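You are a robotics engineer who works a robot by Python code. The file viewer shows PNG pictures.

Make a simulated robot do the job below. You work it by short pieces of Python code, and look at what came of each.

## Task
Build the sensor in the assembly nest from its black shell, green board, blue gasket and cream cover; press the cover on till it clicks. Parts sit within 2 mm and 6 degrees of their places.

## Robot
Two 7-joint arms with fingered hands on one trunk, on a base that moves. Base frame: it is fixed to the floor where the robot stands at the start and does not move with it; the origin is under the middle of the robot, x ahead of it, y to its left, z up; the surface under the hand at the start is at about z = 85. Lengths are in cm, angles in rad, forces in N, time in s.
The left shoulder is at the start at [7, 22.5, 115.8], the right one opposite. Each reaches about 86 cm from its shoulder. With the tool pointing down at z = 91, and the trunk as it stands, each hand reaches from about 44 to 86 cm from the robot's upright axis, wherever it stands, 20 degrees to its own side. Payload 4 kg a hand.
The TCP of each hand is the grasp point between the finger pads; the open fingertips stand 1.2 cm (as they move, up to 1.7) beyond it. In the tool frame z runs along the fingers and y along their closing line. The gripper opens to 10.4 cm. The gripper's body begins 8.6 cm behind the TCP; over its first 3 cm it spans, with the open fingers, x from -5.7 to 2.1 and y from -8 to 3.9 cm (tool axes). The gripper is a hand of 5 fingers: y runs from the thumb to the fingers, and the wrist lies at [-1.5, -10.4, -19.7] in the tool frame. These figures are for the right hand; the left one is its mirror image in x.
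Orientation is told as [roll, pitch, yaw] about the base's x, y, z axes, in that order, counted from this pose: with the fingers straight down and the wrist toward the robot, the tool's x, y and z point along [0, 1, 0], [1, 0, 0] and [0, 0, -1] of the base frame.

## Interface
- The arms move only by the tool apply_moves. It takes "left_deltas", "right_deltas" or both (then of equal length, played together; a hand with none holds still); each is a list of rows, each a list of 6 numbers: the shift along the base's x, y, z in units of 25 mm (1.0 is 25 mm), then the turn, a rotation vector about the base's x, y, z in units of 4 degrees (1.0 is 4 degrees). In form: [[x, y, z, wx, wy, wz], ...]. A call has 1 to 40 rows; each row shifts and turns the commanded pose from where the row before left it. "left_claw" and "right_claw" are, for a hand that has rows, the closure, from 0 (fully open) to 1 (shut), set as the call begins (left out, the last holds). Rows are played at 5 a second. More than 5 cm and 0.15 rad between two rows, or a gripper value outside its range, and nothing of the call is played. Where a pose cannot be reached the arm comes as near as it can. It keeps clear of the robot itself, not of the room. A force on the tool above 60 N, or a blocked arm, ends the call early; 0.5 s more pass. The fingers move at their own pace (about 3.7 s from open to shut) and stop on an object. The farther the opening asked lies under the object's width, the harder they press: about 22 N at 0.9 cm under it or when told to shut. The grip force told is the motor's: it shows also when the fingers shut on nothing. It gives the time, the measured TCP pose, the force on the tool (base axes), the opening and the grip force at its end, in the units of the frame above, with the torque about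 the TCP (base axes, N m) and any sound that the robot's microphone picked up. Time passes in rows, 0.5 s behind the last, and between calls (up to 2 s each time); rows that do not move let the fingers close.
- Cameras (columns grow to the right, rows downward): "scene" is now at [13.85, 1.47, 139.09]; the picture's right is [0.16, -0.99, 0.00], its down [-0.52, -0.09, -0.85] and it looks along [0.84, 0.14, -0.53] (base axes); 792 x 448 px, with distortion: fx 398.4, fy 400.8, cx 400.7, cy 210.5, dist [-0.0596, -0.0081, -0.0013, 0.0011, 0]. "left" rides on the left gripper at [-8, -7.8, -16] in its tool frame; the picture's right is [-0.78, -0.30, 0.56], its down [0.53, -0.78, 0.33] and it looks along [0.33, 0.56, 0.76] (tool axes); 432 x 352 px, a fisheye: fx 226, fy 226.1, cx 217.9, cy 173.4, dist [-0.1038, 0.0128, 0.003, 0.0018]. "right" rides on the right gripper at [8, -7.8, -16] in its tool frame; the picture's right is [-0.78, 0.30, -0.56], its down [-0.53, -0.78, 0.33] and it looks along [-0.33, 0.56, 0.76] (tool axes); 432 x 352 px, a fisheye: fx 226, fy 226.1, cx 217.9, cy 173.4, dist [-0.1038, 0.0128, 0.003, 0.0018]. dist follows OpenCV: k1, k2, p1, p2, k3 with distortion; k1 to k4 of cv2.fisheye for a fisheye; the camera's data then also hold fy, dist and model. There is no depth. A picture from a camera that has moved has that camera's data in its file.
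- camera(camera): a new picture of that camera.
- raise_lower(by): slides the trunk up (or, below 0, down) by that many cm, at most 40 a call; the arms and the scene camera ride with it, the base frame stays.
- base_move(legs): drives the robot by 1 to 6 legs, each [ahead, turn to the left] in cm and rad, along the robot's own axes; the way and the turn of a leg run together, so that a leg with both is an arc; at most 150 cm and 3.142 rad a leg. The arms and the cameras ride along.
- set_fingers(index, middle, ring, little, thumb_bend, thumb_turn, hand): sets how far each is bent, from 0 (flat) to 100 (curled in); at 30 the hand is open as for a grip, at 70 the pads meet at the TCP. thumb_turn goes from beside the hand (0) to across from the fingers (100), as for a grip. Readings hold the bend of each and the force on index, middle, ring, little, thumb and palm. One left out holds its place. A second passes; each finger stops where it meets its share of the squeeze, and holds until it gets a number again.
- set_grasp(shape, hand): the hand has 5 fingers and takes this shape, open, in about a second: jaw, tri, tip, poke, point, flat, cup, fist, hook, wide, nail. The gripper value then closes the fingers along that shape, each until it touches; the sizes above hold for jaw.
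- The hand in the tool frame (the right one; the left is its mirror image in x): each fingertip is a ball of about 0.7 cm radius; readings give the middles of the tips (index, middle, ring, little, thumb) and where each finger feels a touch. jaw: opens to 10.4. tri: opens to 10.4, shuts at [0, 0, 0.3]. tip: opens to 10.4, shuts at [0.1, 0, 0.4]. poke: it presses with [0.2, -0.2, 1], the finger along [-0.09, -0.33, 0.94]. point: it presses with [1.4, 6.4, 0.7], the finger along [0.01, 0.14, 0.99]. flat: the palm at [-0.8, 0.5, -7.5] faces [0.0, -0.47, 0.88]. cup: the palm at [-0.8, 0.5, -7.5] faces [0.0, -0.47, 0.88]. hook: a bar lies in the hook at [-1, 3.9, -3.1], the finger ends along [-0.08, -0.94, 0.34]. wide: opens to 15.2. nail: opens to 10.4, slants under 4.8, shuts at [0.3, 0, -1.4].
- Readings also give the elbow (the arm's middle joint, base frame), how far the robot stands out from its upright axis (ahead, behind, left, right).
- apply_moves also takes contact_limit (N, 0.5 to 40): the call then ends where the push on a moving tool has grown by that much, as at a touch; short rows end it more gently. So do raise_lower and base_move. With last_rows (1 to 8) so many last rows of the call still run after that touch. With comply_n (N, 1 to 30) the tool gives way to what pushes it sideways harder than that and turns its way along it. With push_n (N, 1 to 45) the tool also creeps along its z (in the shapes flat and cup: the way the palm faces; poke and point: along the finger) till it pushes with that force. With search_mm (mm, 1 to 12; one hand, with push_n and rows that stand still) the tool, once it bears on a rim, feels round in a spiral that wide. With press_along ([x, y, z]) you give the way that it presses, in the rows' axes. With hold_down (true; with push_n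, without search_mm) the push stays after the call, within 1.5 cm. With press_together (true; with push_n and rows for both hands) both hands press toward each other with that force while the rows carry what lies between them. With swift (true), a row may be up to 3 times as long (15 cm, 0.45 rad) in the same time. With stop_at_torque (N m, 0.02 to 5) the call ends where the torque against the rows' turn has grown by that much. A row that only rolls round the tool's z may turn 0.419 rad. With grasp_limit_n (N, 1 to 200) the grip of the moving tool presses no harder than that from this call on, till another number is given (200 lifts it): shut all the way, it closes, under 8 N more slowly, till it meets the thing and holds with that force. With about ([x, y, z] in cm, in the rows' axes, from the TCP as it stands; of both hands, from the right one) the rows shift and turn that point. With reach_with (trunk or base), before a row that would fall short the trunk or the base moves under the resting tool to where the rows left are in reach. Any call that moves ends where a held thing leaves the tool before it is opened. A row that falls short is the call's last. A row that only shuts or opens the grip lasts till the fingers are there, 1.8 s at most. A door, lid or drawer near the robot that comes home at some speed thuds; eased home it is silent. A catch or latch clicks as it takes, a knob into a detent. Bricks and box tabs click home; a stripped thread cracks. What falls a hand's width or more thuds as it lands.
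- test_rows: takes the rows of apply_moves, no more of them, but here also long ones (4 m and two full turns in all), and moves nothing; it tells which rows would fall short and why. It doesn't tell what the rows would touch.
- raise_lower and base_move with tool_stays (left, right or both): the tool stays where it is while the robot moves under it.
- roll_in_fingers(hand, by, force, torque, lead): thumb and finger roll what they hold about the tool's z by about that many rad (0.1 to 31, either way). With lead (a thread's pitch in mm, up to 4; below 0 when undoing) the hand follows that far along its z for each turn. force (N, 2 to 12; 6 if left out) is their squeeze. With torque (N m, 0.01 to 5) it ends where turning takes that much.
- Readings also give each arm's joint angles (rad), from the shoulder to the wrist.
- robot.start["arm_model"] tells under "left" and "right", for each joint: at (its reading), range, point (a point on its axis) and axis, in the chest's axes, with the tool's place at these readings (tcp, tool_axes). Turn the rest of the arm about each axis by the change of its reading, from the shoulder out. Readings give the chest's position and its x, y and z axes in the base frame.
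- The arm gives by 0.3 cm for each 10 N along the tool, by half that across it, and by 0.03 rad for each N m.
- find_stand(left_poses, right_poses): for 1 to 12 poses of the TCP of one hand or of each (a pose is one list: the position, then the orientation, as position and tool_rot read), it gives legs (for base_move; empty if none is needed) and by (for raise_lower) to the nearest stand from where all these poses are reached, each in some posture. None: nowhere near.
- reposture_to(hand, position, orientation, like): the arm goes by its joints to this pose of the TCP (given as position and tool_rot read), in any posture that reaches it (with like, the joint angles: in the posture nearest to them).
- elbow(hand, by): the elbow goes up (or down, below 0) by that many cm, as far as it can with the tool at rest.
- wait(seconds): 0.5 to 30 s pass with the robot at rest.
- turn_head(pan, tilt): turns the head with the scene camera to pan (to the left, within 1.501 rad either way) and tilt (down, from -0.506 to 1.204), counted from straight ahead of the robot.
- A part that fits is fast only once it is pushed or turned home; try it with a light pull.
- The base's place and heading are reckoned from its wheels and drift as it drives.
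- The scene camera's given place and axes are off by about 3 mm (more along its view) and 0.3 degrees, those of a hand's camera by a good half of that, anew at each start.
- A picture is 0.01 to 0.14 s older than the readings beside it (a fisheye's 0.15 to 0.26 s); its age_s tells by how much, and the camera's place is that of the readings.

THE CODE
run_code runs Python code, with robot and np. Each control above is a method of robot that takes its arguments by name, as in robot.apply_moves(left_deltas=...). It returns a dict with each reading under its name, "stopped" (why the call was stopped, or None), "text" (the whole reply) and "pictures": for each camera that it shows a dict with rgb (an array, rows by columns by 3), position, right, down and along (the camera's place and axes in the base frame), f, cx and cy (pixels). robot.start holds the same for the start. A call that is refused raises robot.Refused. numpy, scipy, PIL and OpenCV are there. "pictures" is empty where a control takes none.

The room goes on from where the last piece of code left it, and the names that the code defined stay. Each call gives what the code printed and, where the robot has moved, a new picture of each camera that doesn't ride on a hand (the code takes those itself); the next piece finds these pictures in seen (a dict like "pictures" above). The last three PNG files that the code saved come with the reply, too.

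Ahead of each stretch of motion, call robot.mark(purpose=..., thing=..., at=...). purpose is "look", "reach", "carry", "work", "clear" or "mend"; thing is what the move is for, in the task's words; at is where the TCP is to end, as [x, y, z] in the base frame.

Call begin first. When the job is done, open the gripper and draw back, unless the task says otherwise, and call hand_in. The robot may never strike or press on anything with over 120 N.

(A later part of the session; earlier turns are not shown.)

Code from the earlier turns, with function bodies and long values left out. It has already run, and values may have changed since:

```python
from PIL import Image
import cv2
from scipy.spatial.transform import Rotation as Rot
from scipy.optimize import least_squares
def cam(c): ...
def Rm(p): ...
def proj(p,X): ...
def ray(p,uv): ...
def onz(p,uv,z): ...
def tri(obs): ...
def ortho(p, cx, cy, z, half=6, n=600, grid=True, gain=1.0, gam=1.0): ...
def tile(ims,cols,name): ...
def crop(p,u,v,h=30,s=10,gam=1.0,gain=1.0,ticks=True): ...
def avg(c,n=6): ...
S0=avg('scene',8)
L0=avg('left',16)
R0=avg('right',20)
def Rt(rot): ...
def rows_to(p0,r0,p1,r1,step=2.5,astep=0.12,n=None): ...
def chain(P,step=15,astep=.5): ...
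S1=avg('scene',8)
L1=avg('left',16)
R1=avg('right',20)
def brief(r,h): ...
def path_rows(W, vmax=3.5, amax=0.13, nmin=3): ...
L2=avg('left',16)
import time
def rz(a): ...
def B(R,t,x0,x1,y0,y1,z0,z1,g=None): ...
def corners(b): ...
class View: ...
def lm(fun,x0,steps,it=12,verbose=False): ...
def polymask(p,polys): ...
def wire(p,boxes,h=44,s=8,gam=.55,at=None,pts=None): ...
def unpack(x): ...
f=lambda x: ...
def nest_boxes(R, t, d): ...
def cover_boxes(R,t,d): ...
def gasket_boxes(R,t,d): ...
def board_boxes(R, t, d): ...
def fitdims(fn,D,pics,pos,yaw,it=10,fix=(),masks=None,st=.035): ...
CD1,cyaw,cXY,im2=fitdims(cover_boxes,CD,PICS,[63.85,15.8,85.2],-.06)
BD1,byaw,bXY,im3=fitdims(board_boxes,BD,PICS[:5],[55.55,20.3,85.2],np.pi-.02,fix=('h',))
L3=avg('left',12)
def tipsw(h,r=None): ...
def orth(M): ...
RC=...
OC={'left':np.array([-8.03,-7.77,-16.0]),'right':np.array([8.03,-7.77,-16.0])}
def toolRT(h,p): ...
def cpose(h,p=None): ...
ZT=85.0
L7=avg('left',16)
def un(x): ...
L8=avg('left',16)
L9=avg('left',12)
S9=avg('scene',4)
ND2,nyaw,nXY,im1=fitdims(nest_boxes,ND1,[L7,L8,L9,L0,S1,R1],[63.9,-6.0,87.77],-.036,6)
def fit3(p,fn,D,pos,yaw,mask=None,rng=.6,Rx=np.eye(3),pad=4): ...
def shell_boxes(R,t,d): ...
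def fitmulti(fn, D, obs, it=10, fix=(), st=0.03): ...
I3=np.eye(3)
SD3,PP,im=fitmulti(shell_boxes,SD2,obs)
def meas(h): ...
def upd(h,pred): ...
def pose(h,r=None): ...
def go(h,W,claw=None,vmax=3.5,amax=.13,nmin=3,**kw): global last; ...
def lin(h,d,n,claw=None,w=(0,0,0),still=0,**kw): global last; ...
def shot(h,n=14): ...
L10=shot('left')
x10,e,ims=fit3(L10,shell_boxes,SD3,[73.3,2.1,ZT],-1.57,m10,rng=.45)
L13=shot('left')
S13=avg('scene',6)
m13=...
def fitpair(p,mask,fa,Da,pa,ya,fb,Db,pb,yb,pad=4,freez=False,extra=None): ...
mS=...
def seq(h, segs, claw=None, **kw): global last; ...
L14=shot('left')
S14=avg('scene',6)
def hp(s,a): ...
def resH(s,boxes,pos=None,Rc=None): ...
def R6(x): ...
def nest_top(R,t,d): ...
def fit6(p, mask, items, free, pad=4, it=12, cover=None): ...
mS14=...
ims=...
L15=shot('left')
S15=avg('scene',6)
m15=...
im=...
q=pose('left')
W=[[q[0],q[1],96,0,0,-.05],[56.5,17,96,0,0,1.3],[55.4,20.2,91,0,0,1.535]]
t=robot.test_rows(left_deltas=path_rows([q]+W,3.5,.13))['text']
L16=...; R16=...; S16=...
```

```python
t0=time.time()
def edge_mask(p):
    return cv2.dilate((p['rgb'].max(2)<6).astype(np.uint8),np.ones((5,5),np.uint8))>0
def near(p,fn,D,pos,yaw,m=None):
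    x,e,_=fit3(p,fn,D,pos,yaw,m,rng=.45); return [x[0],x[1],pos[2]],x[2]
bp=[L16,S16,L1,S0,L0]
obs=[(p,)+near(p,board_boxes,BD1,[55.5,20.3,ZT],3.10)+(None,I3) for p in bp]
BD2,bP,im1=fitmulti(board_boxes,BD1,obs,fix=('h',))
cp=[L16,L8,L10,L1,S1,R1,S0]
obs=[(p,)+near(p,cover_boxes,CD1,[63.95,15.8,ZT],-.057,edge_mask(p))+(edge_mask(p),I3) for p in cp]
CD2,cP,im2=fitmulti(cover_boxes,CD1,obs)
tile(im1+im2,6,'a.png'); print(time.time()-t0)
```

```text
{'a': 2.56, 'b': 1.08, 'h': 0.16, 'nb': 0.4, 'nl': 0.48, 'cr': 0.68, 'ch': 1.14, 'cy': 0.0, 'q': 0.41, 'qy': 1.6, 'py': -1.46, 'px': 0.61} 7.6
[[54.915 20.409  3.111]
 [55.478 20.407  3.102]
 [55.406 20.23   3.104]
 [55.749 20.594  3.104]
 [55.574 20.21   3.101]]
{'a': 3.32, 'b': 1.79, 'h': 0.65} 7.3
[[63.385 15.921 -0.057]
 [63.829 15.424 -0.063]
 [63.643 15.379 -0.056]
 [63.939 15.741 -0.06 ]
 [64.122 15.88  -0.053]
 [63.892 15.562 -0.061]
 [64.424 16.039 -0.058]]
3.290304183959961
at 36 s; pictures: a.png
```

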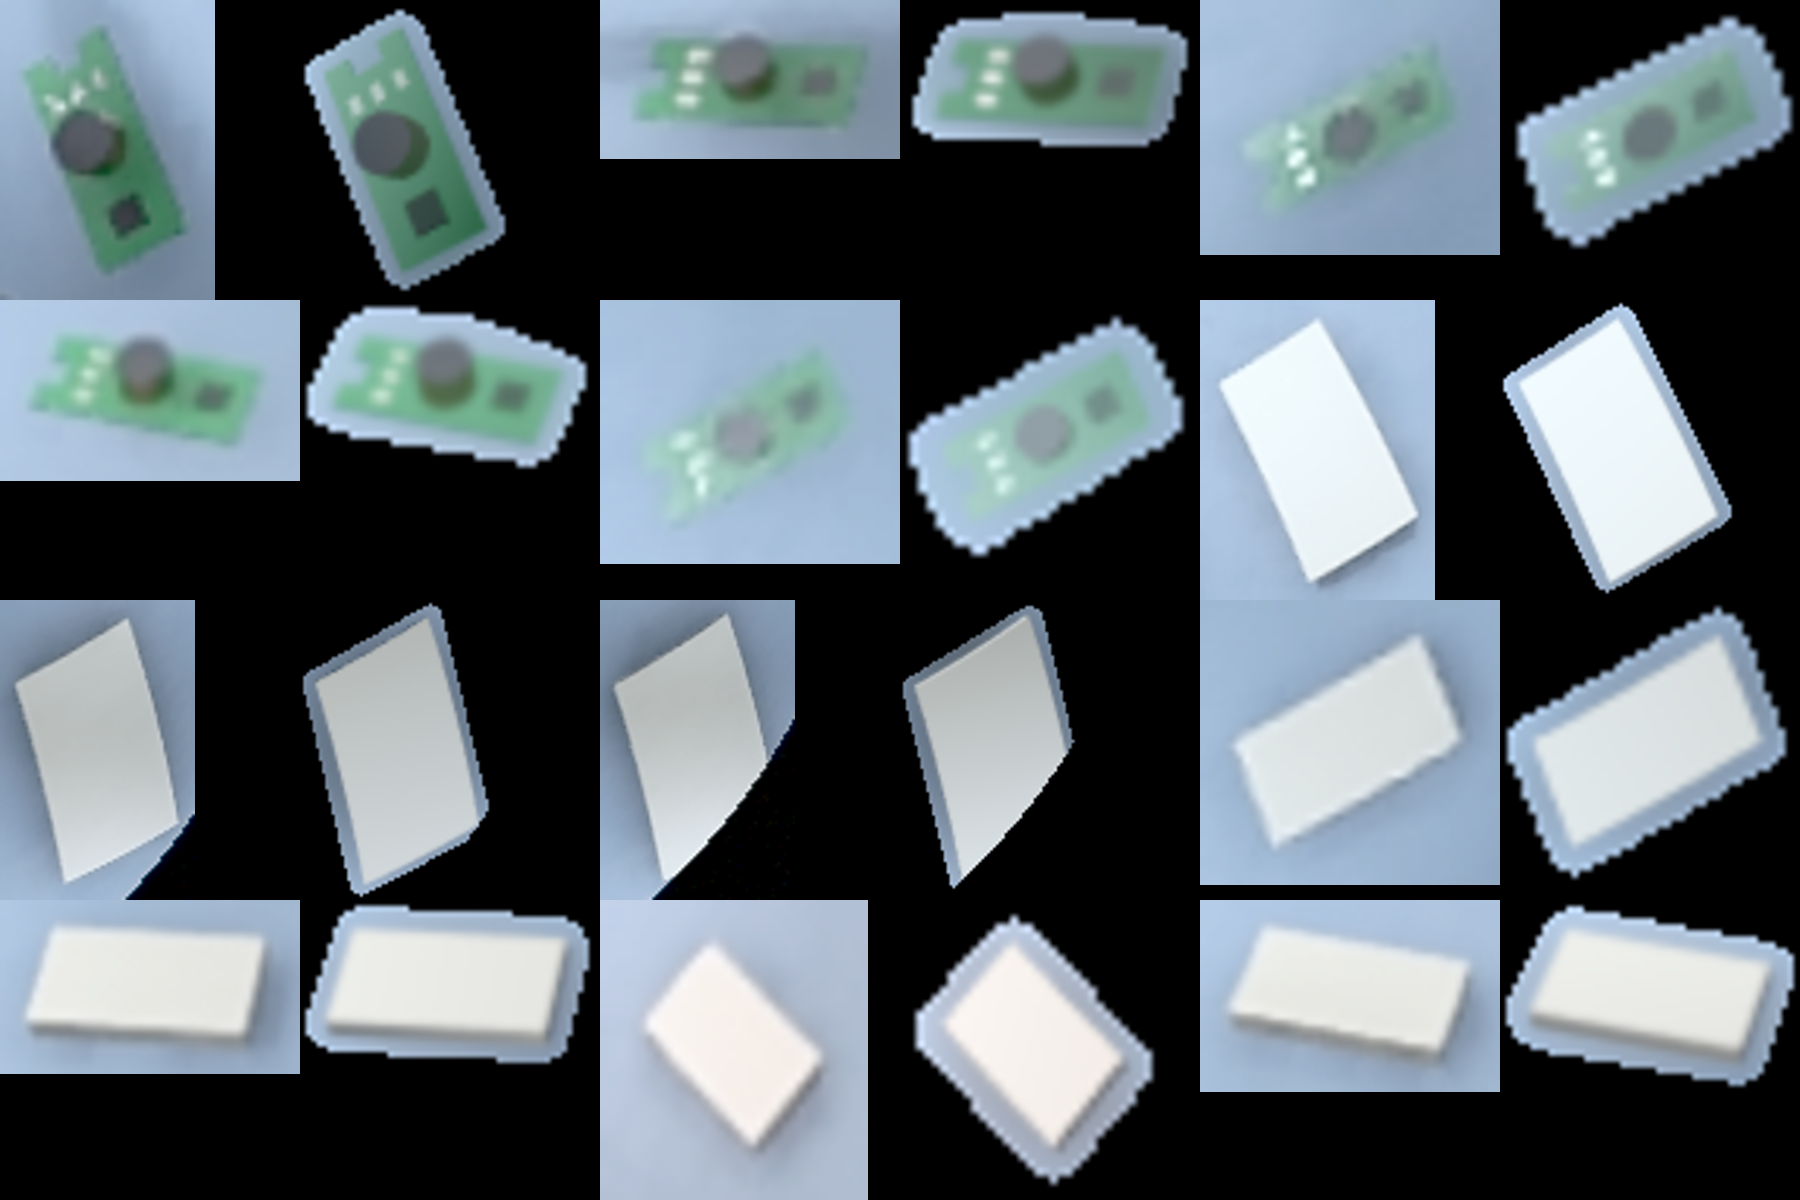

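```python
OBS=[]  # (pic, kind, name, X as fitted)
def add(p,k,n,X): OBS.append((p,k,n,proj(p,np.array(X,float)),X[2]))
for p,k,q in zip(bp,'LSLSL',bP): add(p,k,'board',[q[0],q[1],ZT+.16])
for p,k,q in zip(cp,'LLLLSRS',cP): add(p,k,'cover',[q[0],q[1],ZT+.65])
for p,k,q in zip([L7,L8,L9,L0,S1,R1],'LLLLSR',nXY): add(p,k,'nest',[q[0],q[1],87.77])
add(L13,'L','nest',[63.833,-5.932,87.761]); add(L15,'L','nest',[63.734,-5.936,87.75])
for p,k,q in ((L2,'L',PP[0]),(L3,'L',PP[1]),(L1,'L',PP[4]),(S1,'S',PP[5])): add(p,k,'sh0',[q[0],q[1],86.2])
for p,k,q in ((L9,'L',PP[2]),(S9,'S',PP[3]),(L10,'L',x10)): add(p,k,'sh1',[q[0],q[1],86.2])
def bundle():
    names=sorted({o[2] for o in OBS}); views=list({id(o[0]):o[0] for o in OBS}.values()); vid={id(p):i for i,p in enumerate(views)}
    X0={n:np.mean([onz(o[0],[o[3]],o[4])[0] for o in OBS if o[2]==n],0) for n in names}
    def un(v):
        c=dict(zip('LSR',v[:18].reshape(3,6))); X={n:X0[n]+v[18+3*i:21+3*i] for i,n in enumerate(names)}; k=18+3*len(names)
        return c,X,v[k:k+3],v[k+3:].reshape(-1,3)
    def f(v):
        c,X,b0,nv=un(v); r=[]
        for p,k,n,uv,z in OBS:
            q=corr(p,c[k]); q['position']=q['position']+nv[vid[id(p)]]+(b0 if any(p is a for a in (S0,L0,R0)) else 0)
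            r+=list((proj(q,X[n])-uv)/.4)
        for k in 'LSR': r+=list(c[k][:3]/(.3 if k=='S' else .18))+list(c[k][3:]/(.005 if k=='S' else .003))
        for n in names: r.append((X[n][2]-X0[n][2])/(.15 if n in('nest','cover','gasket') else .06))
        r+=list(b0/[.3,.3,.01])
        for p,d in zip(views,nv): r+=list(d/(.02 if p['model']=='radial' else .05 if 'est' in p else .08))
        return np.array(r)
    s=least_squares(f,np.zeros(18+3*len(names)+3+3*len(views))); c,X,b0,nv=un(s.x)
    print({n:X[n] for n in names},b0,'chi2',2*s.cost,len(OBS))
    for k,h in (('L','left'),('R','right')):
        Y=(np.array([0,0,1])-OC[h])@RC[h].T
        print(k,c[k],'true-apparent at TCP (tool axes)',(c[k][:3]+np.cross(c[k][3:],Y))@RC[h])
    print(c['S'])
    return c,X
def corr(p,c):
    q=dict(p); R=Rm(p); q['position']=p['position']+c[:3]@R
    R2=Rot.from_rotvec(c[3:]).as_matrix().T@R; q['right'],q['down'],q['along']=R2
    return q
CAL,XW=bundle()
b=XW['board']
go('left',[[b[0],b[1],90,0,0,1.533],[b[0],b[1],87.5,0,0,1.533]],claw=.76,vmax=.6)
L17=shot('left'); S17=avg('scene',6)
Lc=corr(L17,CAL['L']); Sc=corr(S17,CAL['S'])
bx=board_boxes(rz(3.106),[b[0],b[1],ZT],BD2)
tile([wire(Lc,bx[:3],44,9,pts=tipsw('left'),gam=.7),wire(Sc,bx[:3],33,12,pts=tipsw('left'),gam=.7)],2,'a.png')
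```

```text
{'board': array([55.046, 20.131, 85.158]), 'cover': array([63.568, 15.608, 85.762]), 'nest': array([63.497, -6.069, 87.787]), 'sh0': array([86.523,  8.805, 86.183]), 'sh1': array([73.026,  2.266, 86.198])} [-0.229 -0.01  -0.001] chi2 23.043234792413294 27
L [ 0.154  0.104 -0.228 -0.001  0.001  0.   ] true-apparent at TCP (tool axes) [-0.134 -0.283 -0.043]
R [-0.092  0.081 -0.076 -0.001 -0.002 -0.001] true-apparent at TCP (tool axes) [ 0.071 -0.157  0.04 ]
[ 0.105  0.203 -0.231 -0.002  0.002 -0.002]
8 rows
t 38.3 stopped: None
  position [55.16, 20.11, 87.6]
  tool_rot [-0.001, -0.005, 1.531]
  ft_force [-0.4, -0.2, 0.7]
  torque [0.04, -0.02, 0.0]
  gripper_width 2.19
  gripper_force 0.1
  finger forces [0.1, 0.0, 0.0, 0.0, 0.0, 0.0]
  fingertips [[-0.02, 1.92, 0.36], [0.78, -0.39, -4.73], [2.48, -0.59, -5.49], [3.56, -0.78, -6.14], [0.03, -1.94, 0.26]]
  joint angles [1.742, 0.515, -2.058, 1.972, 1.438, -1.784, 2.967]
  * left joints allow a turn about the tool's z of [2.269, 0.0]
  meas [55.215 20.159 87.606 -0.001 -0.005  1.531] est [55.122 20.144 87.548 -0.001 -0.005  1.531]
at 38 s; pictures: scene, a.png
```

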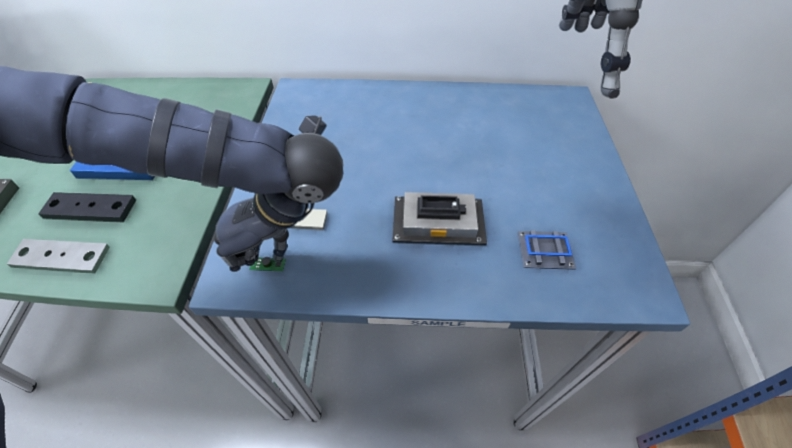

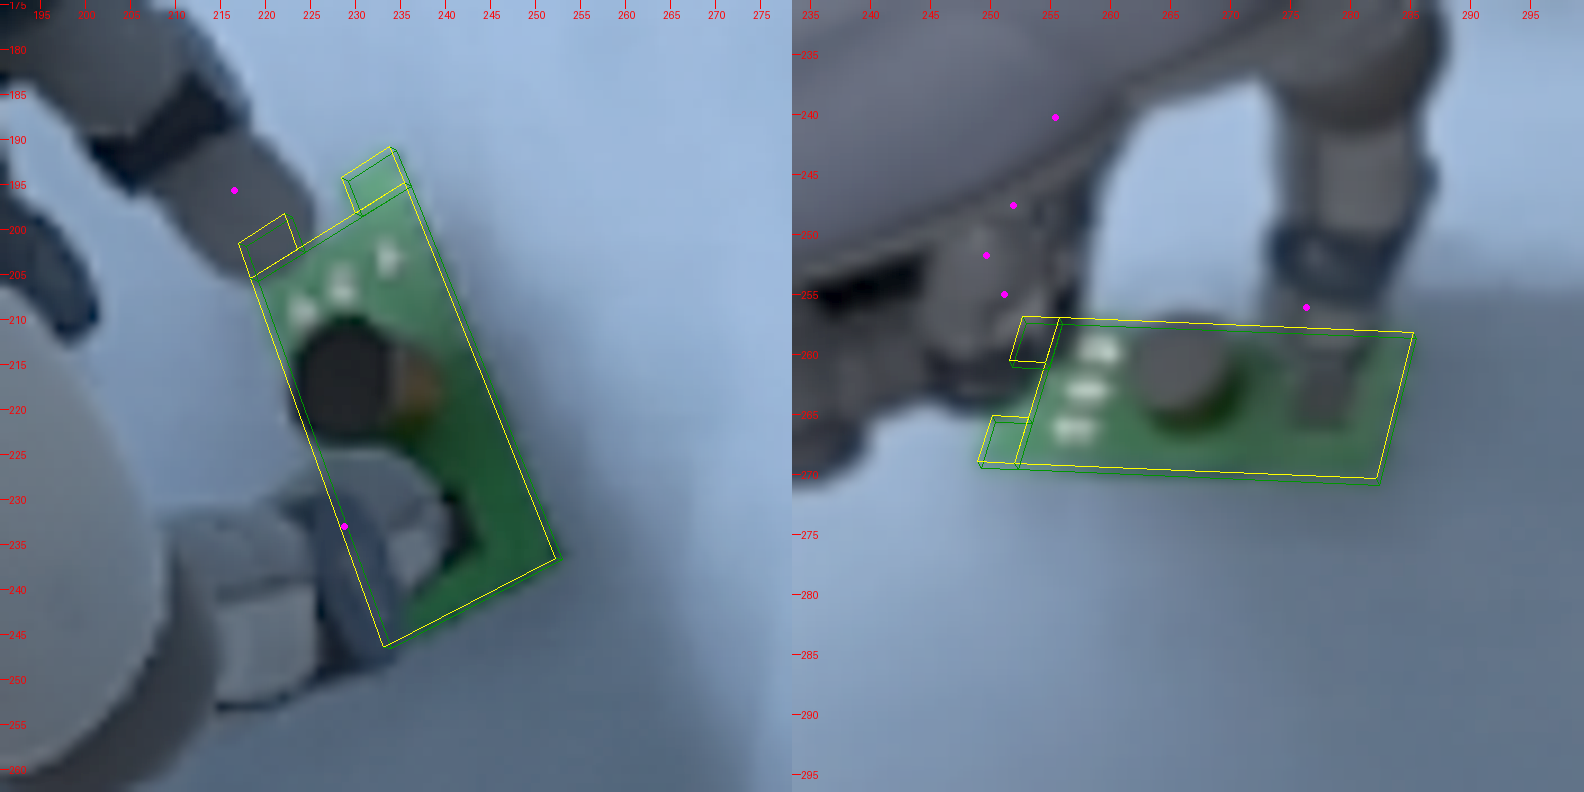

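```python
m17=polymask(L17,[np.array([[190,170],[220,180],[227,198],[224,205],[217,208],[200,215],[190,200]]),np.array([[190,228],[220,227],[228,222.5],[237,224],[242,232],[240,241],[235,252],[190,260]])])
Y,im=fit6(Lc,m17,[[board_boxes,BD2,[b[0],b[1],ZT,0,0,3.106]]],[(0,1,5)])
q=pose('left'); d=Y[0][:2]-q[:2]; print(d)
seq('left',[(d[0],d[1],-.6,0,2),(0,0,-.7,0,7)],contact_limit=2.0)
L18=shot('left'); S18=avg('scene',6)
Lc=corr(L18,CAL['L']); Sc=corr(S18,CAL['S'])
tile([wire(Lc,bx[:3],44,9,pts=tipsw('left'),gam=.7),wire(Sc,bx[:3],33,12,pts=tipsw('left'),gam=.7)],2,'a.png')
```

```text
[55.051 20.084 85.     0.     0.     3.112]
   e 5.22
[-0.071 -0.059]
t 40.7 stopped: stopped in row 9 (left hand): the force on the tool changed by as much as was asked; the commanded pose now lies on the row's line, as far along as the tool got
  position [55.1, 20.04, 86.47]
  tool_rot [-0.001, -0.003, 1.531]
  ft_force [0.4, -0.1, 0.2]
  torque [-0.01, 0.01, 0.0]
  gripper_width 2.28
  gripper_force 0.0
  finger forces [0.0, 0.0, 0.0, 0.0, 0.5, 0.0]
  fingertips [[-0.02, 1.92, 0.36], [0.78, -0.39, -4.73], [2.48, -0.59, -5.49], [3.56, -0.78, -6.14], [0.03, -1.94, 0.26]]
  joint angles [1.717, 0.506, -2.066, 1.962, 1.419, -1.772, 2.978]
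  * left_touch [None, None, None, None, [-0.42, -2.43, 1.27]]
  * left joints allow a turn about the tool's z of [2.269, 0.0]
  * stopped in row 9 (left hand) the force on the tool changed by as much as was asked; the commanded pose now lies on the row's line, as far along as the tool got
  meas [55.153 20.066 86.485 -0.001 -0.004  1.531] est [55.153 20.066 86.485 -0.001 -0.004  1.531]
at 41 s; pictures: scene, a.png
```

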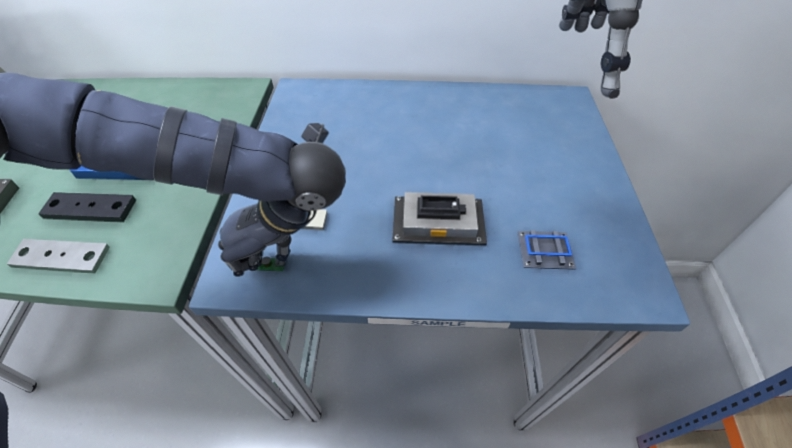

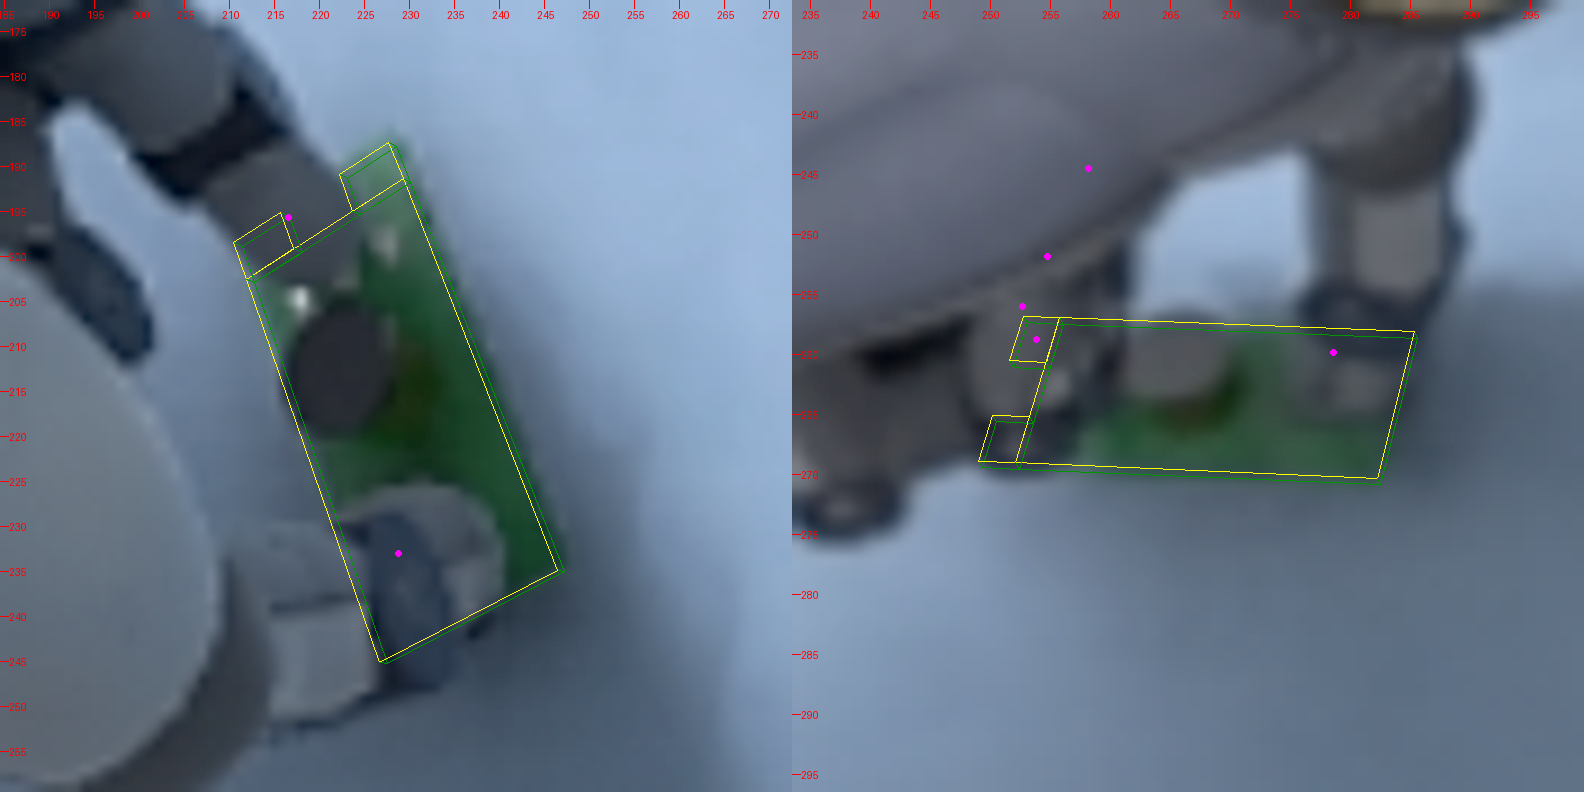

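```python
Y,im=fit6(Lc,m17,[[board_boxes,BD2,[b[0],b[1],ZT,0,0,3.106]]],[(0,1,5)]); print(Y[0][:2]-pose('left')[:2])
lin('left',[0,0,0],2,claw=1.0,grasp_limit_n=4)
L19=shot('left')
robot.mark(purpose='carry',thing='green board',at=[63.55,-6.07,90.3])
lin('left',[0,0,.6],2)
L20=shot('left'); S20=avg('scene',6)
tile([crop(p,228,216,36,7,gam=.7) for p in (L18,L19,L20)]+[crop(S20,267,260,25,10,gam=.7)],2,'a.png')
```

```text
[55.133 20.181 85.     0.     0.     3.105]
   e 4.68
[-0.02   0.115]
t 42.2 stopped: None
  position [55.11, 20.04, 86.46]
  tool_rot [-0.001, -0.005, 1.531]
  ft_force [-0.5, 0.0, -0.5]
  torque [-0.02, -0.01, 0.01]
  gripper_width 0.91
  gripper_force 2.5
  finger forces [3.9, 0.0, 0.1, 0.1, 4.9, 0.1]
  fingertips [[-0.07, 1.29, 0.37], [0.86, -0.41, -5.24], [2.5, -0.69, -6.03], [3.66, -0.71, -6.61], [0.02, -1.17, 0.28]]
  joint angles [1.717, 0.504, -2.066, 1.962, 1.419, -1.773, 2.978]
  * left_mean force [-0.03, 0.18, 1.16]
  * left_touch [[0.07, 0.77, 0.39], None, None, None, [0.08, -0.8, 0.5]]
  * right_mean force [-0.18, -0.03, -0.11]
  * left joints allow a turn about the tool's z of [2.269, 0.0]
  meas [55.159 20.06  86.477 -0.001 -0.005  1.531] est [55.156 20.064 86.481 -0.001 -0.005  1.531]
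t 42.9 stopped: None
  position [55.07, 20.06, 87.08]
  tool_rot [-0.001, -0.005, 1.531]
  ft_force [0.9, -1.0, 0.4]
  torque [-0.01, -0.01, 0.01]
  gripper_width 0.92
  gripper_force 2.6
  finger forces [4.0, 0.1, 0.0, 0.0, 4.2, 0.1]
  fingertips [[-0.07, 1.29, 0.37], [0.86, -0.41, -5.24], [2.49, -0.59, -6.17], [3.73, -0.69, -6.61], [0.02, -1.17, 0.28]]
  joint angles [1.728, 0.51, -2.058, 1.97, 1.431, -1.782, 2.978]
  * left_touch [[-0.05, 0.83, 0.51], None, None, None, [0.0, -0.71, 0.41]]
  * left joints allow a turn about the tool's z of [2.269, 0.0]
  meas [55.029 20.027 87.038 -0.001 -0.005  1.531] est [55.099 20.047 87.062 -0.001 -0.005  1.531]
at 43 s; pictures: scene, a.png
```

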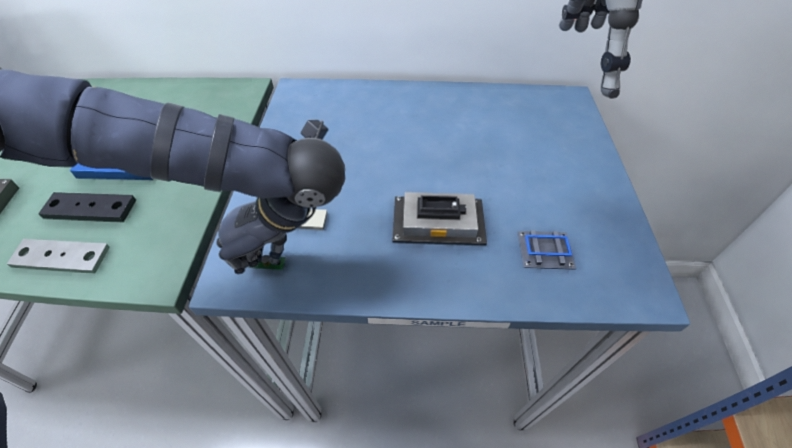

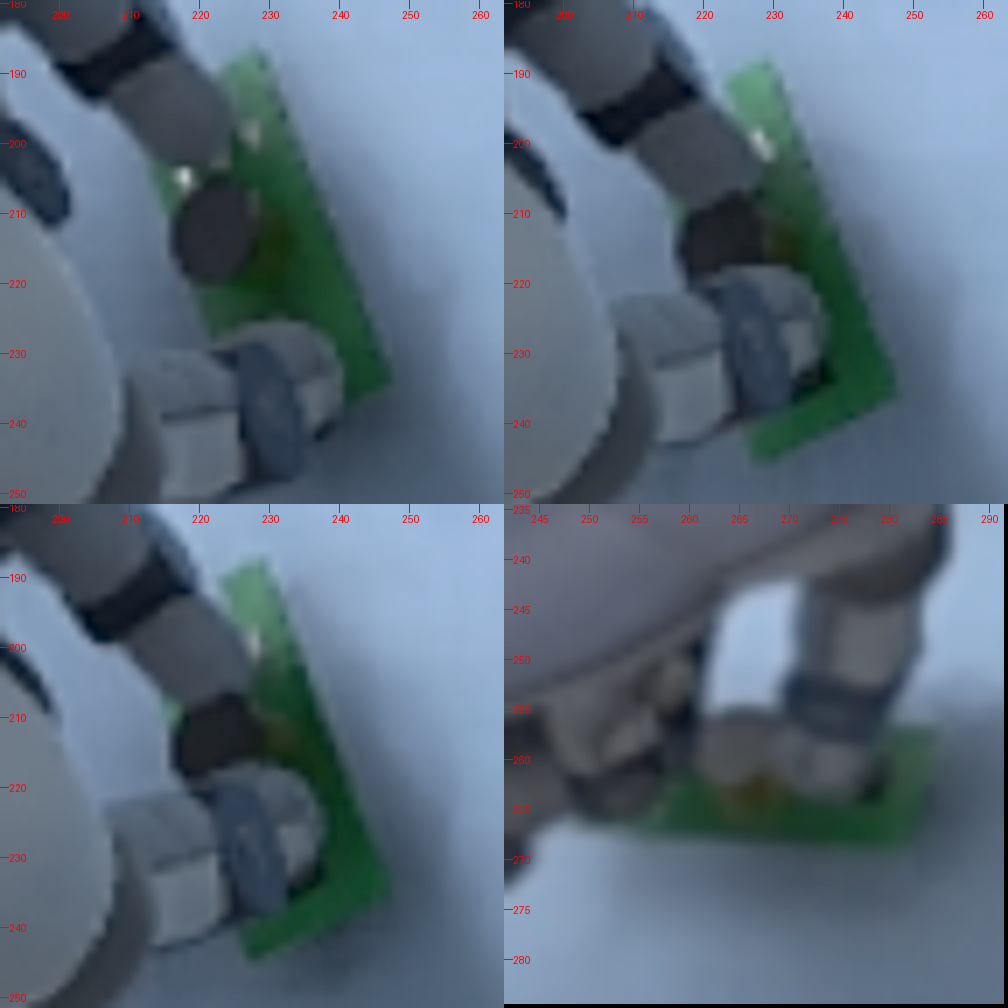

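```python
last=robot.wait(seconds=2.0); brief(last,'left')
L21=shot('left')
m20=polymask(L17,[np.array([[190,170],[218,184],[222,193],[227,199],[229.5,204],[227,209],[221,209],[214,211],[190,205]]),np.array([[190,221],[221,219],[228,216],[235,218],[238.5,225],[237.5,231],[233,236],[230,239.5],[222,242],[205,246],[190,260]])])
def inhand(p,h,Y):
    q=p['est']; R=Rt(q[3:]); return (Y[:3]-q[:3])@R,(Rot.from_euler('xyz',q[3:]).inv()*Rot.from_euler('xyz',Y[3:])).as_euler('xyz')
ims=[]
for p in (L19,L20,L21):
    q=p['est']; Y,im=fit6(corr(p,CAL['L']),m20,[[board_boxes,BD2,[q[0],q[1],q[2]-1.48,0,0,3.1]]],[(0,1,3,4,5)]); ims+=im; print(inhand(p,'left',Y[0]))
tile(ims,6,'a.png')
q=pose('left')
W=[[q[0],q[1],91,0,0,1.5],[58,10,93,0,0,.2],[63.2,-4.5,93.2,0,0,-1.45],[63.55,-6.07,91.7,0,0,-1.605]]
rows=path_rows([q]+W,2.0,.14); print(len(rows),robot.test_rows(left_deltas=rows)['text'])
```

```text
t 44.9 stopped: None
  position [55.09, 20.06, 87.06]
  tool_rot [-0.001, -0.005, 1.531]
  ft_force [0.4, 0.3, -0.7]
  torque [0.03, -0.04, 0.02]
  gripper_width 0.92
  gripper_force 3.0
  finger forces [4.2, 0.1, 0.0, 0.1, 4.3, 0.0]
  fingertips [[-0.07, 1.29, 0.37], [0.86, -0.41, -5.24], [2.49, -0.59, -6.17], [3.73, -0.69, -6.61], [0.02, -1.17, 0.28]]
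  joint angles [1.728, 0.51, -2.058, 1.97, 1.429, -1.782, 2.978]
  * left_mean force [-0.14, -0.04, 0.14]
  * left_touch [[-0.02, 0.82, 0.53], None, None, None, [0.08, -0.73, 0.46]]
  * right_mean force [-0.07, 0.15, 0.0]
   [55.126 20.025 85.001 -0.008  0.015  3.097]
   e 4.66
(array([ 0.03 , -0.047,  1.48 ]), array([-0.003,  0.013,  1.566]))
   [55.05  20.075 85.582 -0.022  0.002  3.084]
   e 5.24
(array([0.051, 0.019, 1.48 ]), array([-0.017,  0.001,  1.553]))
   [55.049 20.081 85.582 -0.036  0.01   3.076]
   e 5.07
(array([0.053, 0.024, 1.48 ]), array([-0.031,  0.009,  1.545]))
26 every row is in reach
left fingertips at the last pose, as now bent (base frame): [[63.3, -7.4, 91.3], [64.4, -5.7, 97.0], [66.0, -5.6, 97.8], [67.2, -5.5, 98.3], [63.5, -4.9, 91.4]]
at 45 s; pictures: scene, a.png
```

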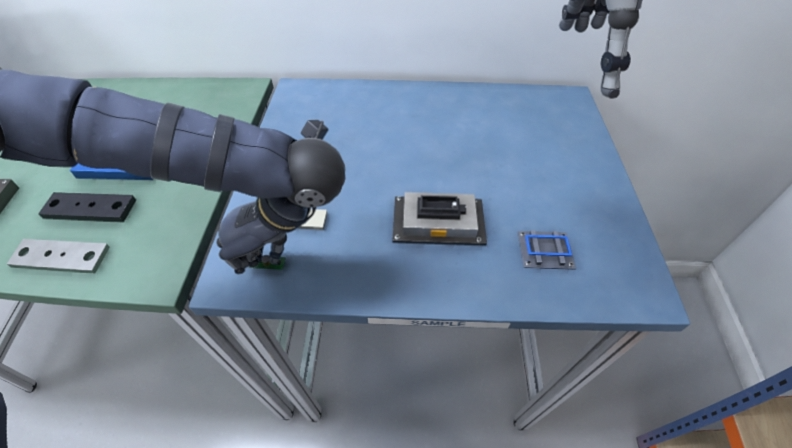

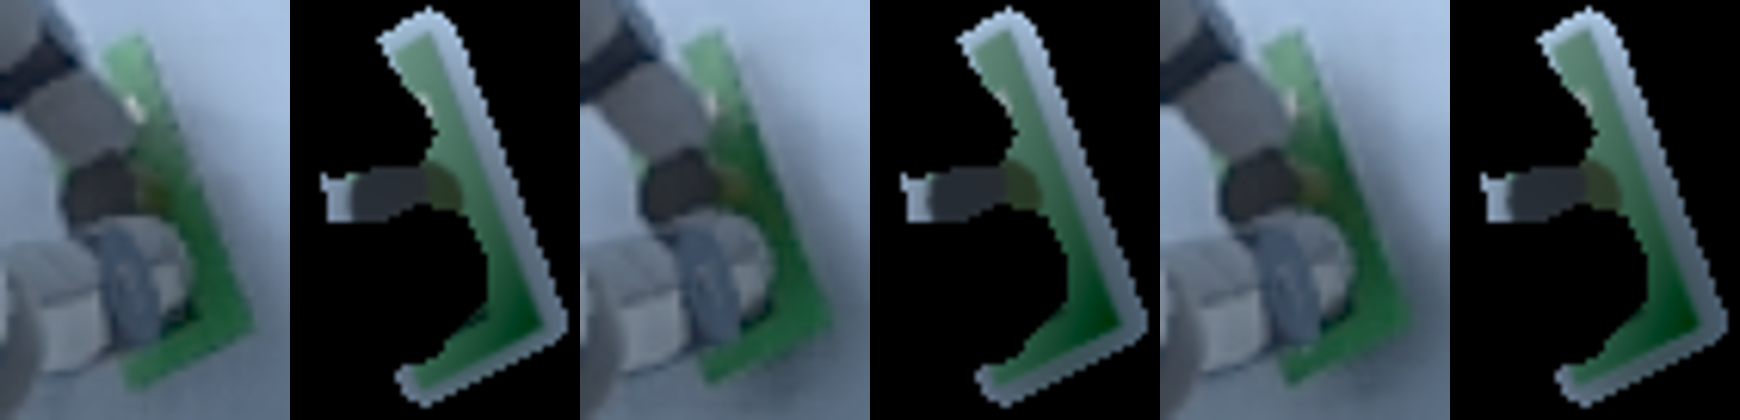

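```python
W=[[q[0],q[1]-.5,89,0,0,1.4],[57,9,90,0,0,-.2],[60.5,3,92.6,0,0,-1.1],[63.4,-5.5,92.6,0,0,-1.55],[63.55,-6.07,91.6,0,0,-1.585]]
go('left',W,vmax=2.2,amax=.14)
L22=shot('left'); S22=avg('scene',6); R22=avg('right',14)
tile([crop(L22,230,214,50,7,gam=.6),crop(S22,438,200,35,10,gam=.6),crop(R22,*proj(R22,[63.8,-6.2,89]),22,14,gam=.6)],2,'a.png')
```

```text
25 rows
t 50.4 stopped: None
  position [63.45, -6.13, 91.68]
  tool_rot [0.001, 0.001, -1.587]
  ft_force [0.1, -0.6, 0.2]
  torque [-0.01, -0.01, -0.03]
  gripper_width 0.86
  gripper_force 3.3
  finger forces [4.1, 0.1, 0.0, 0.1, 4.3, 0.0]
  fingertips [[-0.07, 1.29, 0.37], [0.76, -0.28, -5.42], [2.4, -0.63, -6.15], [3.73, -0.64, -6.68], [0.0, -1.22, 0.31]]
  joint angles [1.637, 0.307, -1.81, 1.435, 2.053, -0.813, -0.668]
  * left_touch [[0.04, 0.86, 0.4], None, None, None, [-0.09, -0.79, 0.29]]
  * left joints allow a turn about the tool's z of [1.571, -0.349]
  meas [63.552 -6.087 91.741  0.001  0.001 -1.587] est [63.551 -6.078 91.664  0.001  0.001 -1.587]
at 50 s; pictures: scene, a.png
```

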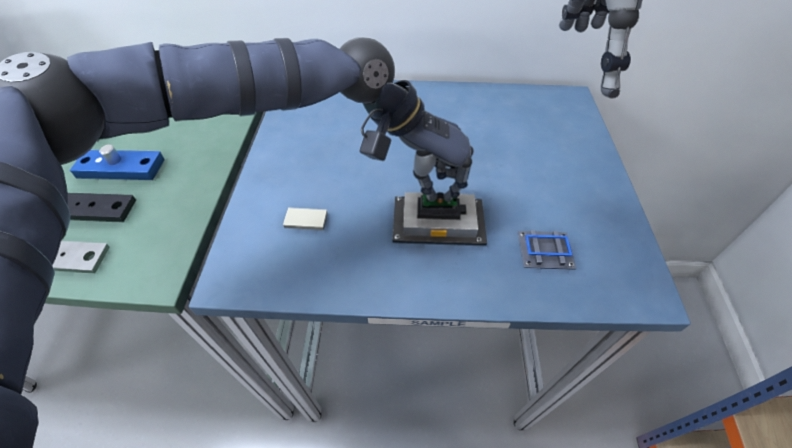

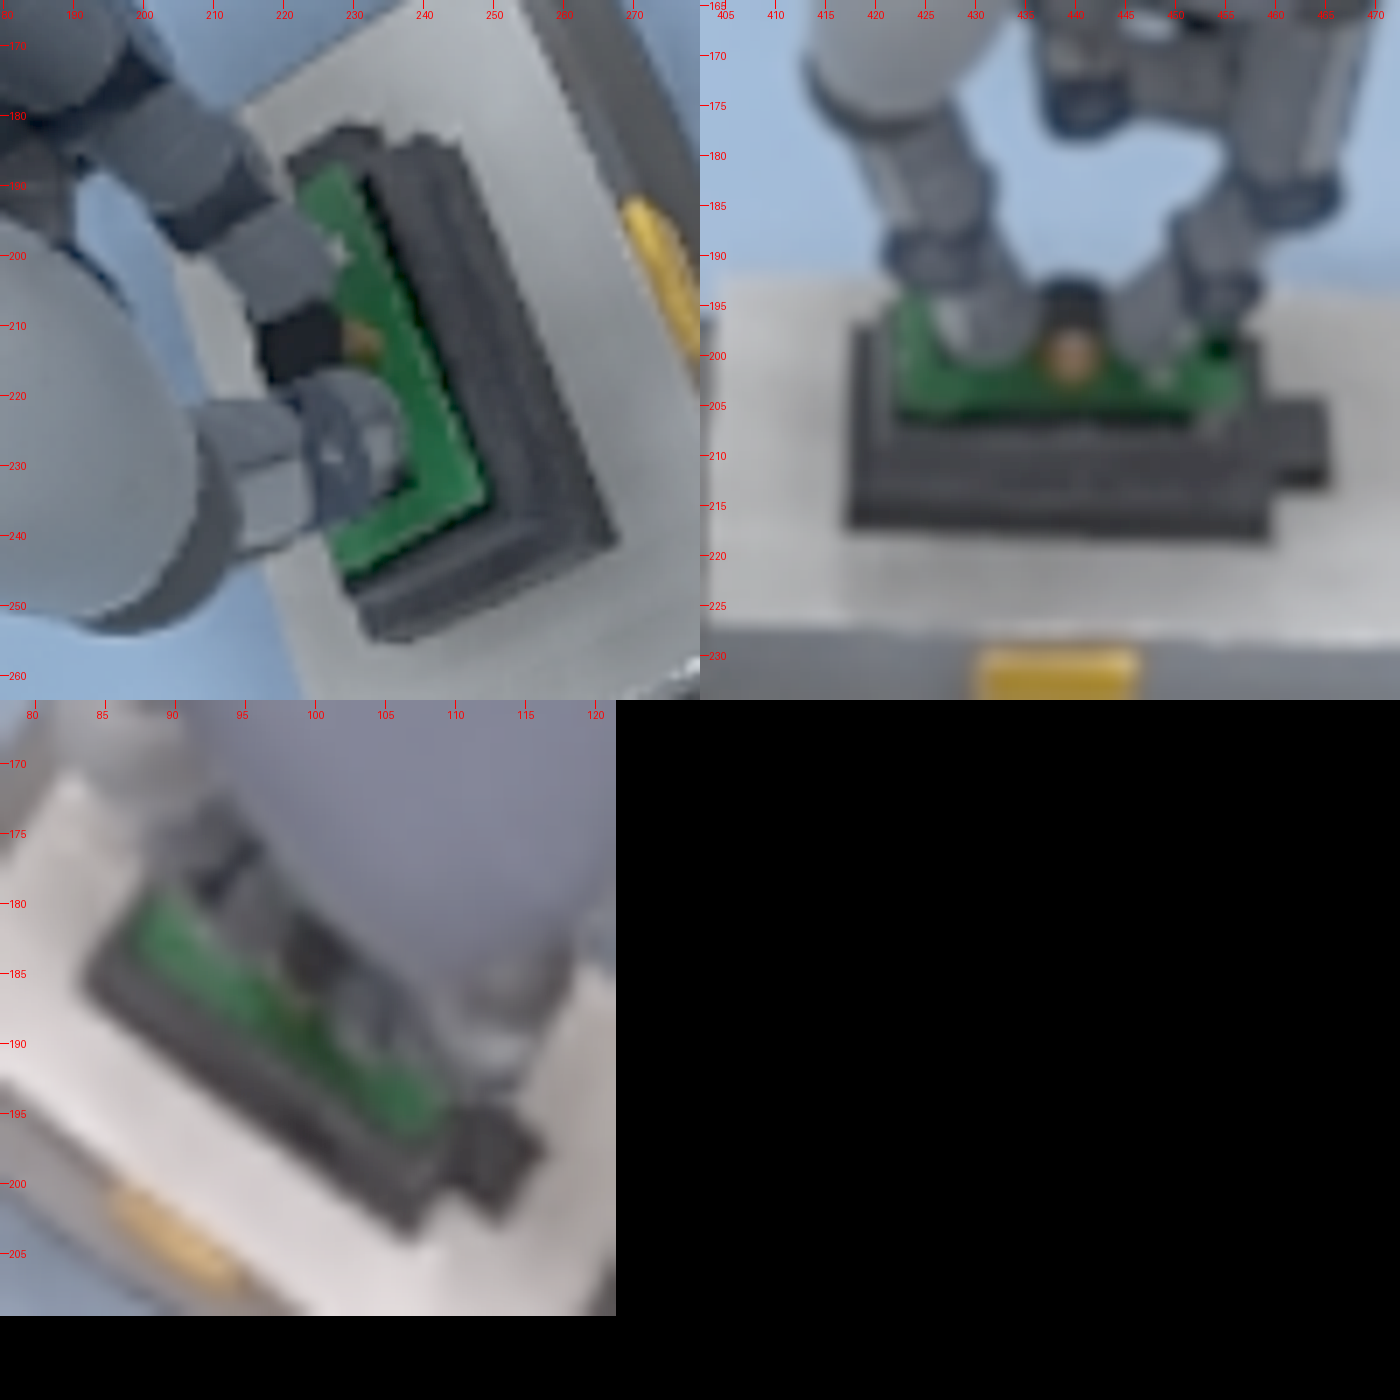

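```python
ZN=87.79; ZS=87.2
N6=[63.5,-6.07,ZN,0,0,-.033]; SH6=[63.55,-6.07,ZS,0,0,-.033]
print('scene, empty shell'); YS,im0=fit6(corr(S16,CAL['S']),None,[[nest_boxes,ND2,N6],[shell_boxes,SD3,SH6]],[(0,1,5),(0,1,5)])
print('right, empty shell'); YR,im1=fit6(corr(R16,CAL['R']),None,[[nest_boxes,ND2,N6],[shell_boxes,SD3,SH6]],[(0,1,5),(0,1,5)])
q=pose('left')
m22=polymask(L17,[np.array([[150,150],[205,165],[215,180],[218,187],[222,193],[227,199],[229,204],[227,208],[221,209],[214,211],[150,215]]),np.array([[150,190],[200,205],[208,219],[221,219],[228,215.5],[235,218],[238.5,225],[237.5,231],[233,236],[230,239.5],[222,243],[212,247],[200,257],[150,260]])])
B6=[q[0]+.05,q[1]-.02,q[2]-1.48,0,0,-.035]
print('hand'); Y,im2=fit6(corr(L22,CAL['L']),m22,[[nest_boxes,ND2,N6],[shell_boxes,SD3,SH6],[board_boxes,BD2,B6]],[(0,1,5),(0,1,5),(0,1,3,4,5)]); print(inhand(L22,'left',Y[2]))
mS22=polymask(S22,[np.array([[410,160],[432,175],[436,193],[436,199],[432,202],[426,200],[425,194],[419,193]]),np.array([[443,193],[449,185],[470,175],[467,188],[459,197],[452,199],[449,202],[443,199]])])
print('scene'); Y2,im3=fit6(corr(S22,CAL['S']),mS22,[[nest_boxes,ND2,YS[0]],[shell_boxes,SD3,YS[1]],[board_boxes,BD2,B6]],[(0,1,5),(0,1),(0,1,5)])
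tile(im0+im1+im2+im3,4,'a.png')
```

```text
scene, empty shell
   [63.532 -6.107 87.79   0.     0.    -0.036]
   [63.743 -6.132 87.2    0.     0.    -0.03 ]
   e 4.72
right, empty shell
   [63.573 -6.022 87.79   0.     0.    -0.035]
   [63.695 -5.974 87.2    0.     0.    -0.034]
   e 4.59
hand
   [63.577 -6.191 87.79   0.     0.    -0.039]
   [63.684 -6.187 87.2    0.     0.    -0.04 ]
   [63.584 -6.104 90.184  0.005 -0.031  0.003]
   e 5.47
(array([0.032, 0.027, 1.48 ]), array([ 0.004, -0.03 ,  1.59 ]))
scene
   [63.526 -6.107 87.79   0.     0.    -0.036]
   [63.744 -6.12  87.2    0.     0.    -0.03 ]
   [63.539 -6.06  90.184  0.     0.    -0.007]
   e 4.67
at 50 s; pictures: a.png
```

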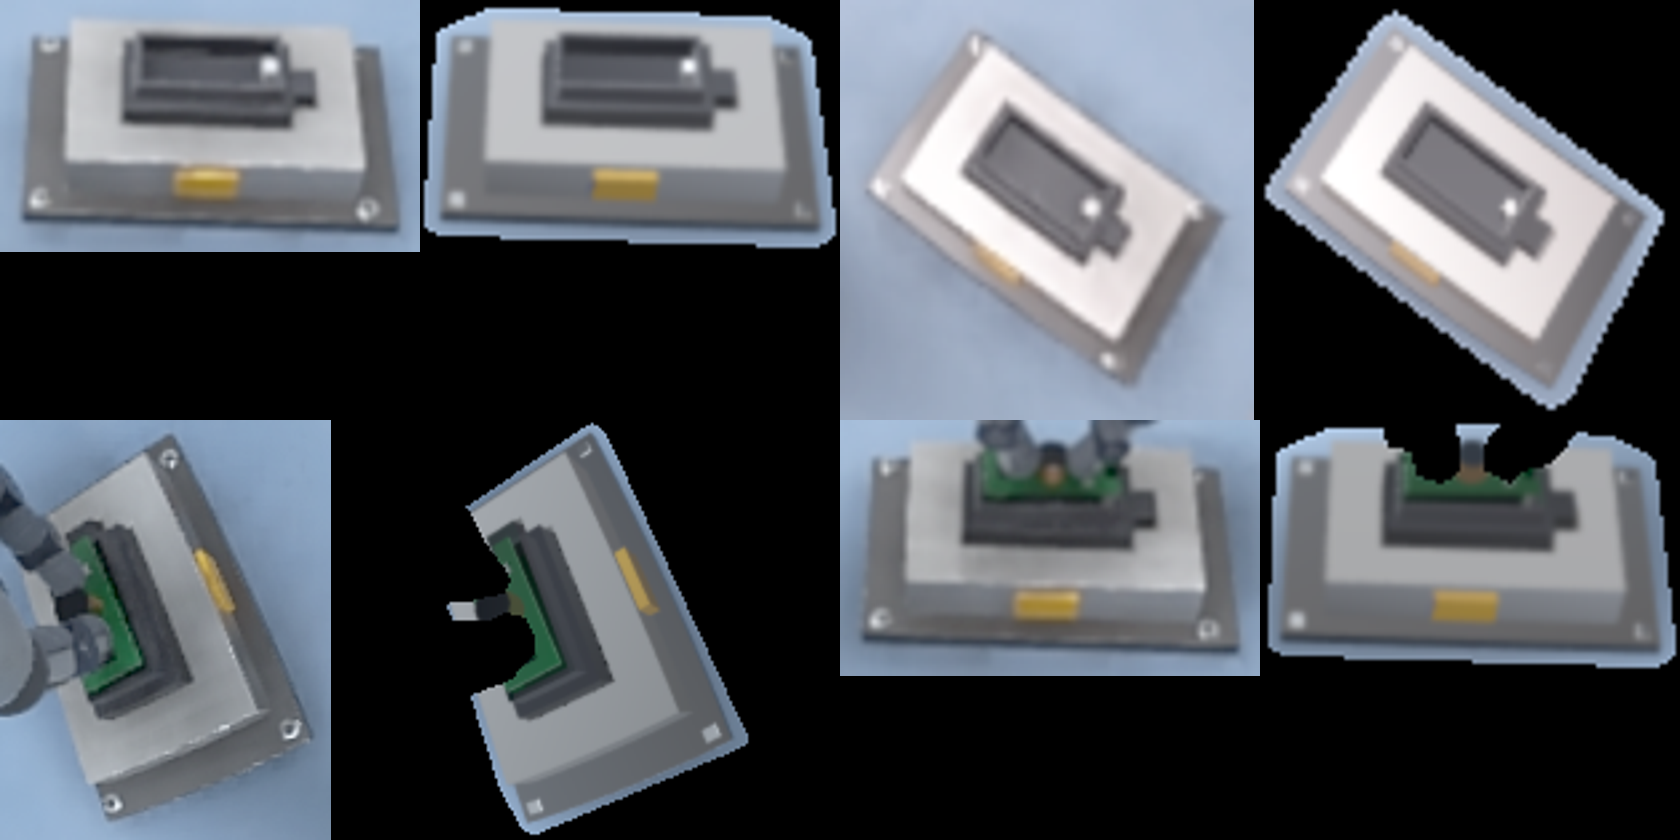

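```python
seq('left',[(.11,-.065,-.55,-.03,3)],contact_limit=2.5)
L23=shot('left'); S23=avg('scene',6)
q=pose('left'); ZS=87.22; SH6=[63.65,-6.12,ZS,0,0,-.033]
B6=[q[0]+.03,q[1]-.02,q[2]-1.48,0,0,-.03]
print('hand'); Y,im2=fit6(corr(L23,CAL['L']),m22,[[nest_boxes,ND2,N6],[shell_boxes,SD3,SH6],[board_boxes,BD2,B6]],[(0,1,5),(0,1,5),(0,1,3,4,5)]); print(inhand(L23,'left',Y[2]))
print('scene'); Y2,im3=fit6(corr(S23,CAL['S']),np.roll(mS22,2,0),[[nest_boxes,ND2,YS[0]],[shell_boxes,SD3,SH6],[board_boxes,BD2,B6]],[(0,1,5),(0,1),(0,1,5)])
tile([crop(L23,232,214,40,10,gam=.5),crop(S23,438,203,28,14,gam=.5)],2,'a.png')
```

```text
t 51.3 stopped: None
  position [63.63, -6.15, 91.11]
  tool_rot [0.001, 0.0, -1.613]
  ft_force [0.2, 0.5, 0.7]
  torque [0.0, -0.03, -0.02]
  gripper_width 0.65
  gripper_force 3.8
  finger forces [3.9, 0.0, 0.0, 0.0, 4.2, 0.1]
  fingertips [[-0.03, 1.32, 0.47], [0.76, -0.28, -5.42], [2.52, -0.51, -6.08], [3.56, -0.66, -6.7], [0.0, -1.22, 0.31]]
  joint angles [1.616, 0.298, -1.798, 1.412, 2.059, -0.829, -0.709]
  * left_touch [[0.01, 0.83, 0.48], None, None, None, [0.03, -0.56, 0.28]]
  * left joints allow a turn about the tool's z of [1.396, -0.349]
  meas [63.591 -6.124 91.151  0.001  0.001 -1.613] est [63.629 -6.134 91.13   0.001  0.001 -1.613]
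hand
   [63.602 -6.174 87.79   0.     0.    -0.038]
   [63.701 -6.228 87.22   0.     0.    -0.042]
   [63.73  -6.192 89.65   0.013 -0.04  -0.019]
   e 5.28
(array([0.102, 0.055, 1.48 ]), array([ 0.012, -0.039,  1.595]))
scene
   [63.526 -6.107 87.79   0.     0.    -0.036]
   [63.683 -6.166 87.22   0.     0.    -0.033]
   [63.626 -6.199 89.65   0.     0.    -0.023]
   e 4.56
at 51 s; pictures: scene, a.png
```

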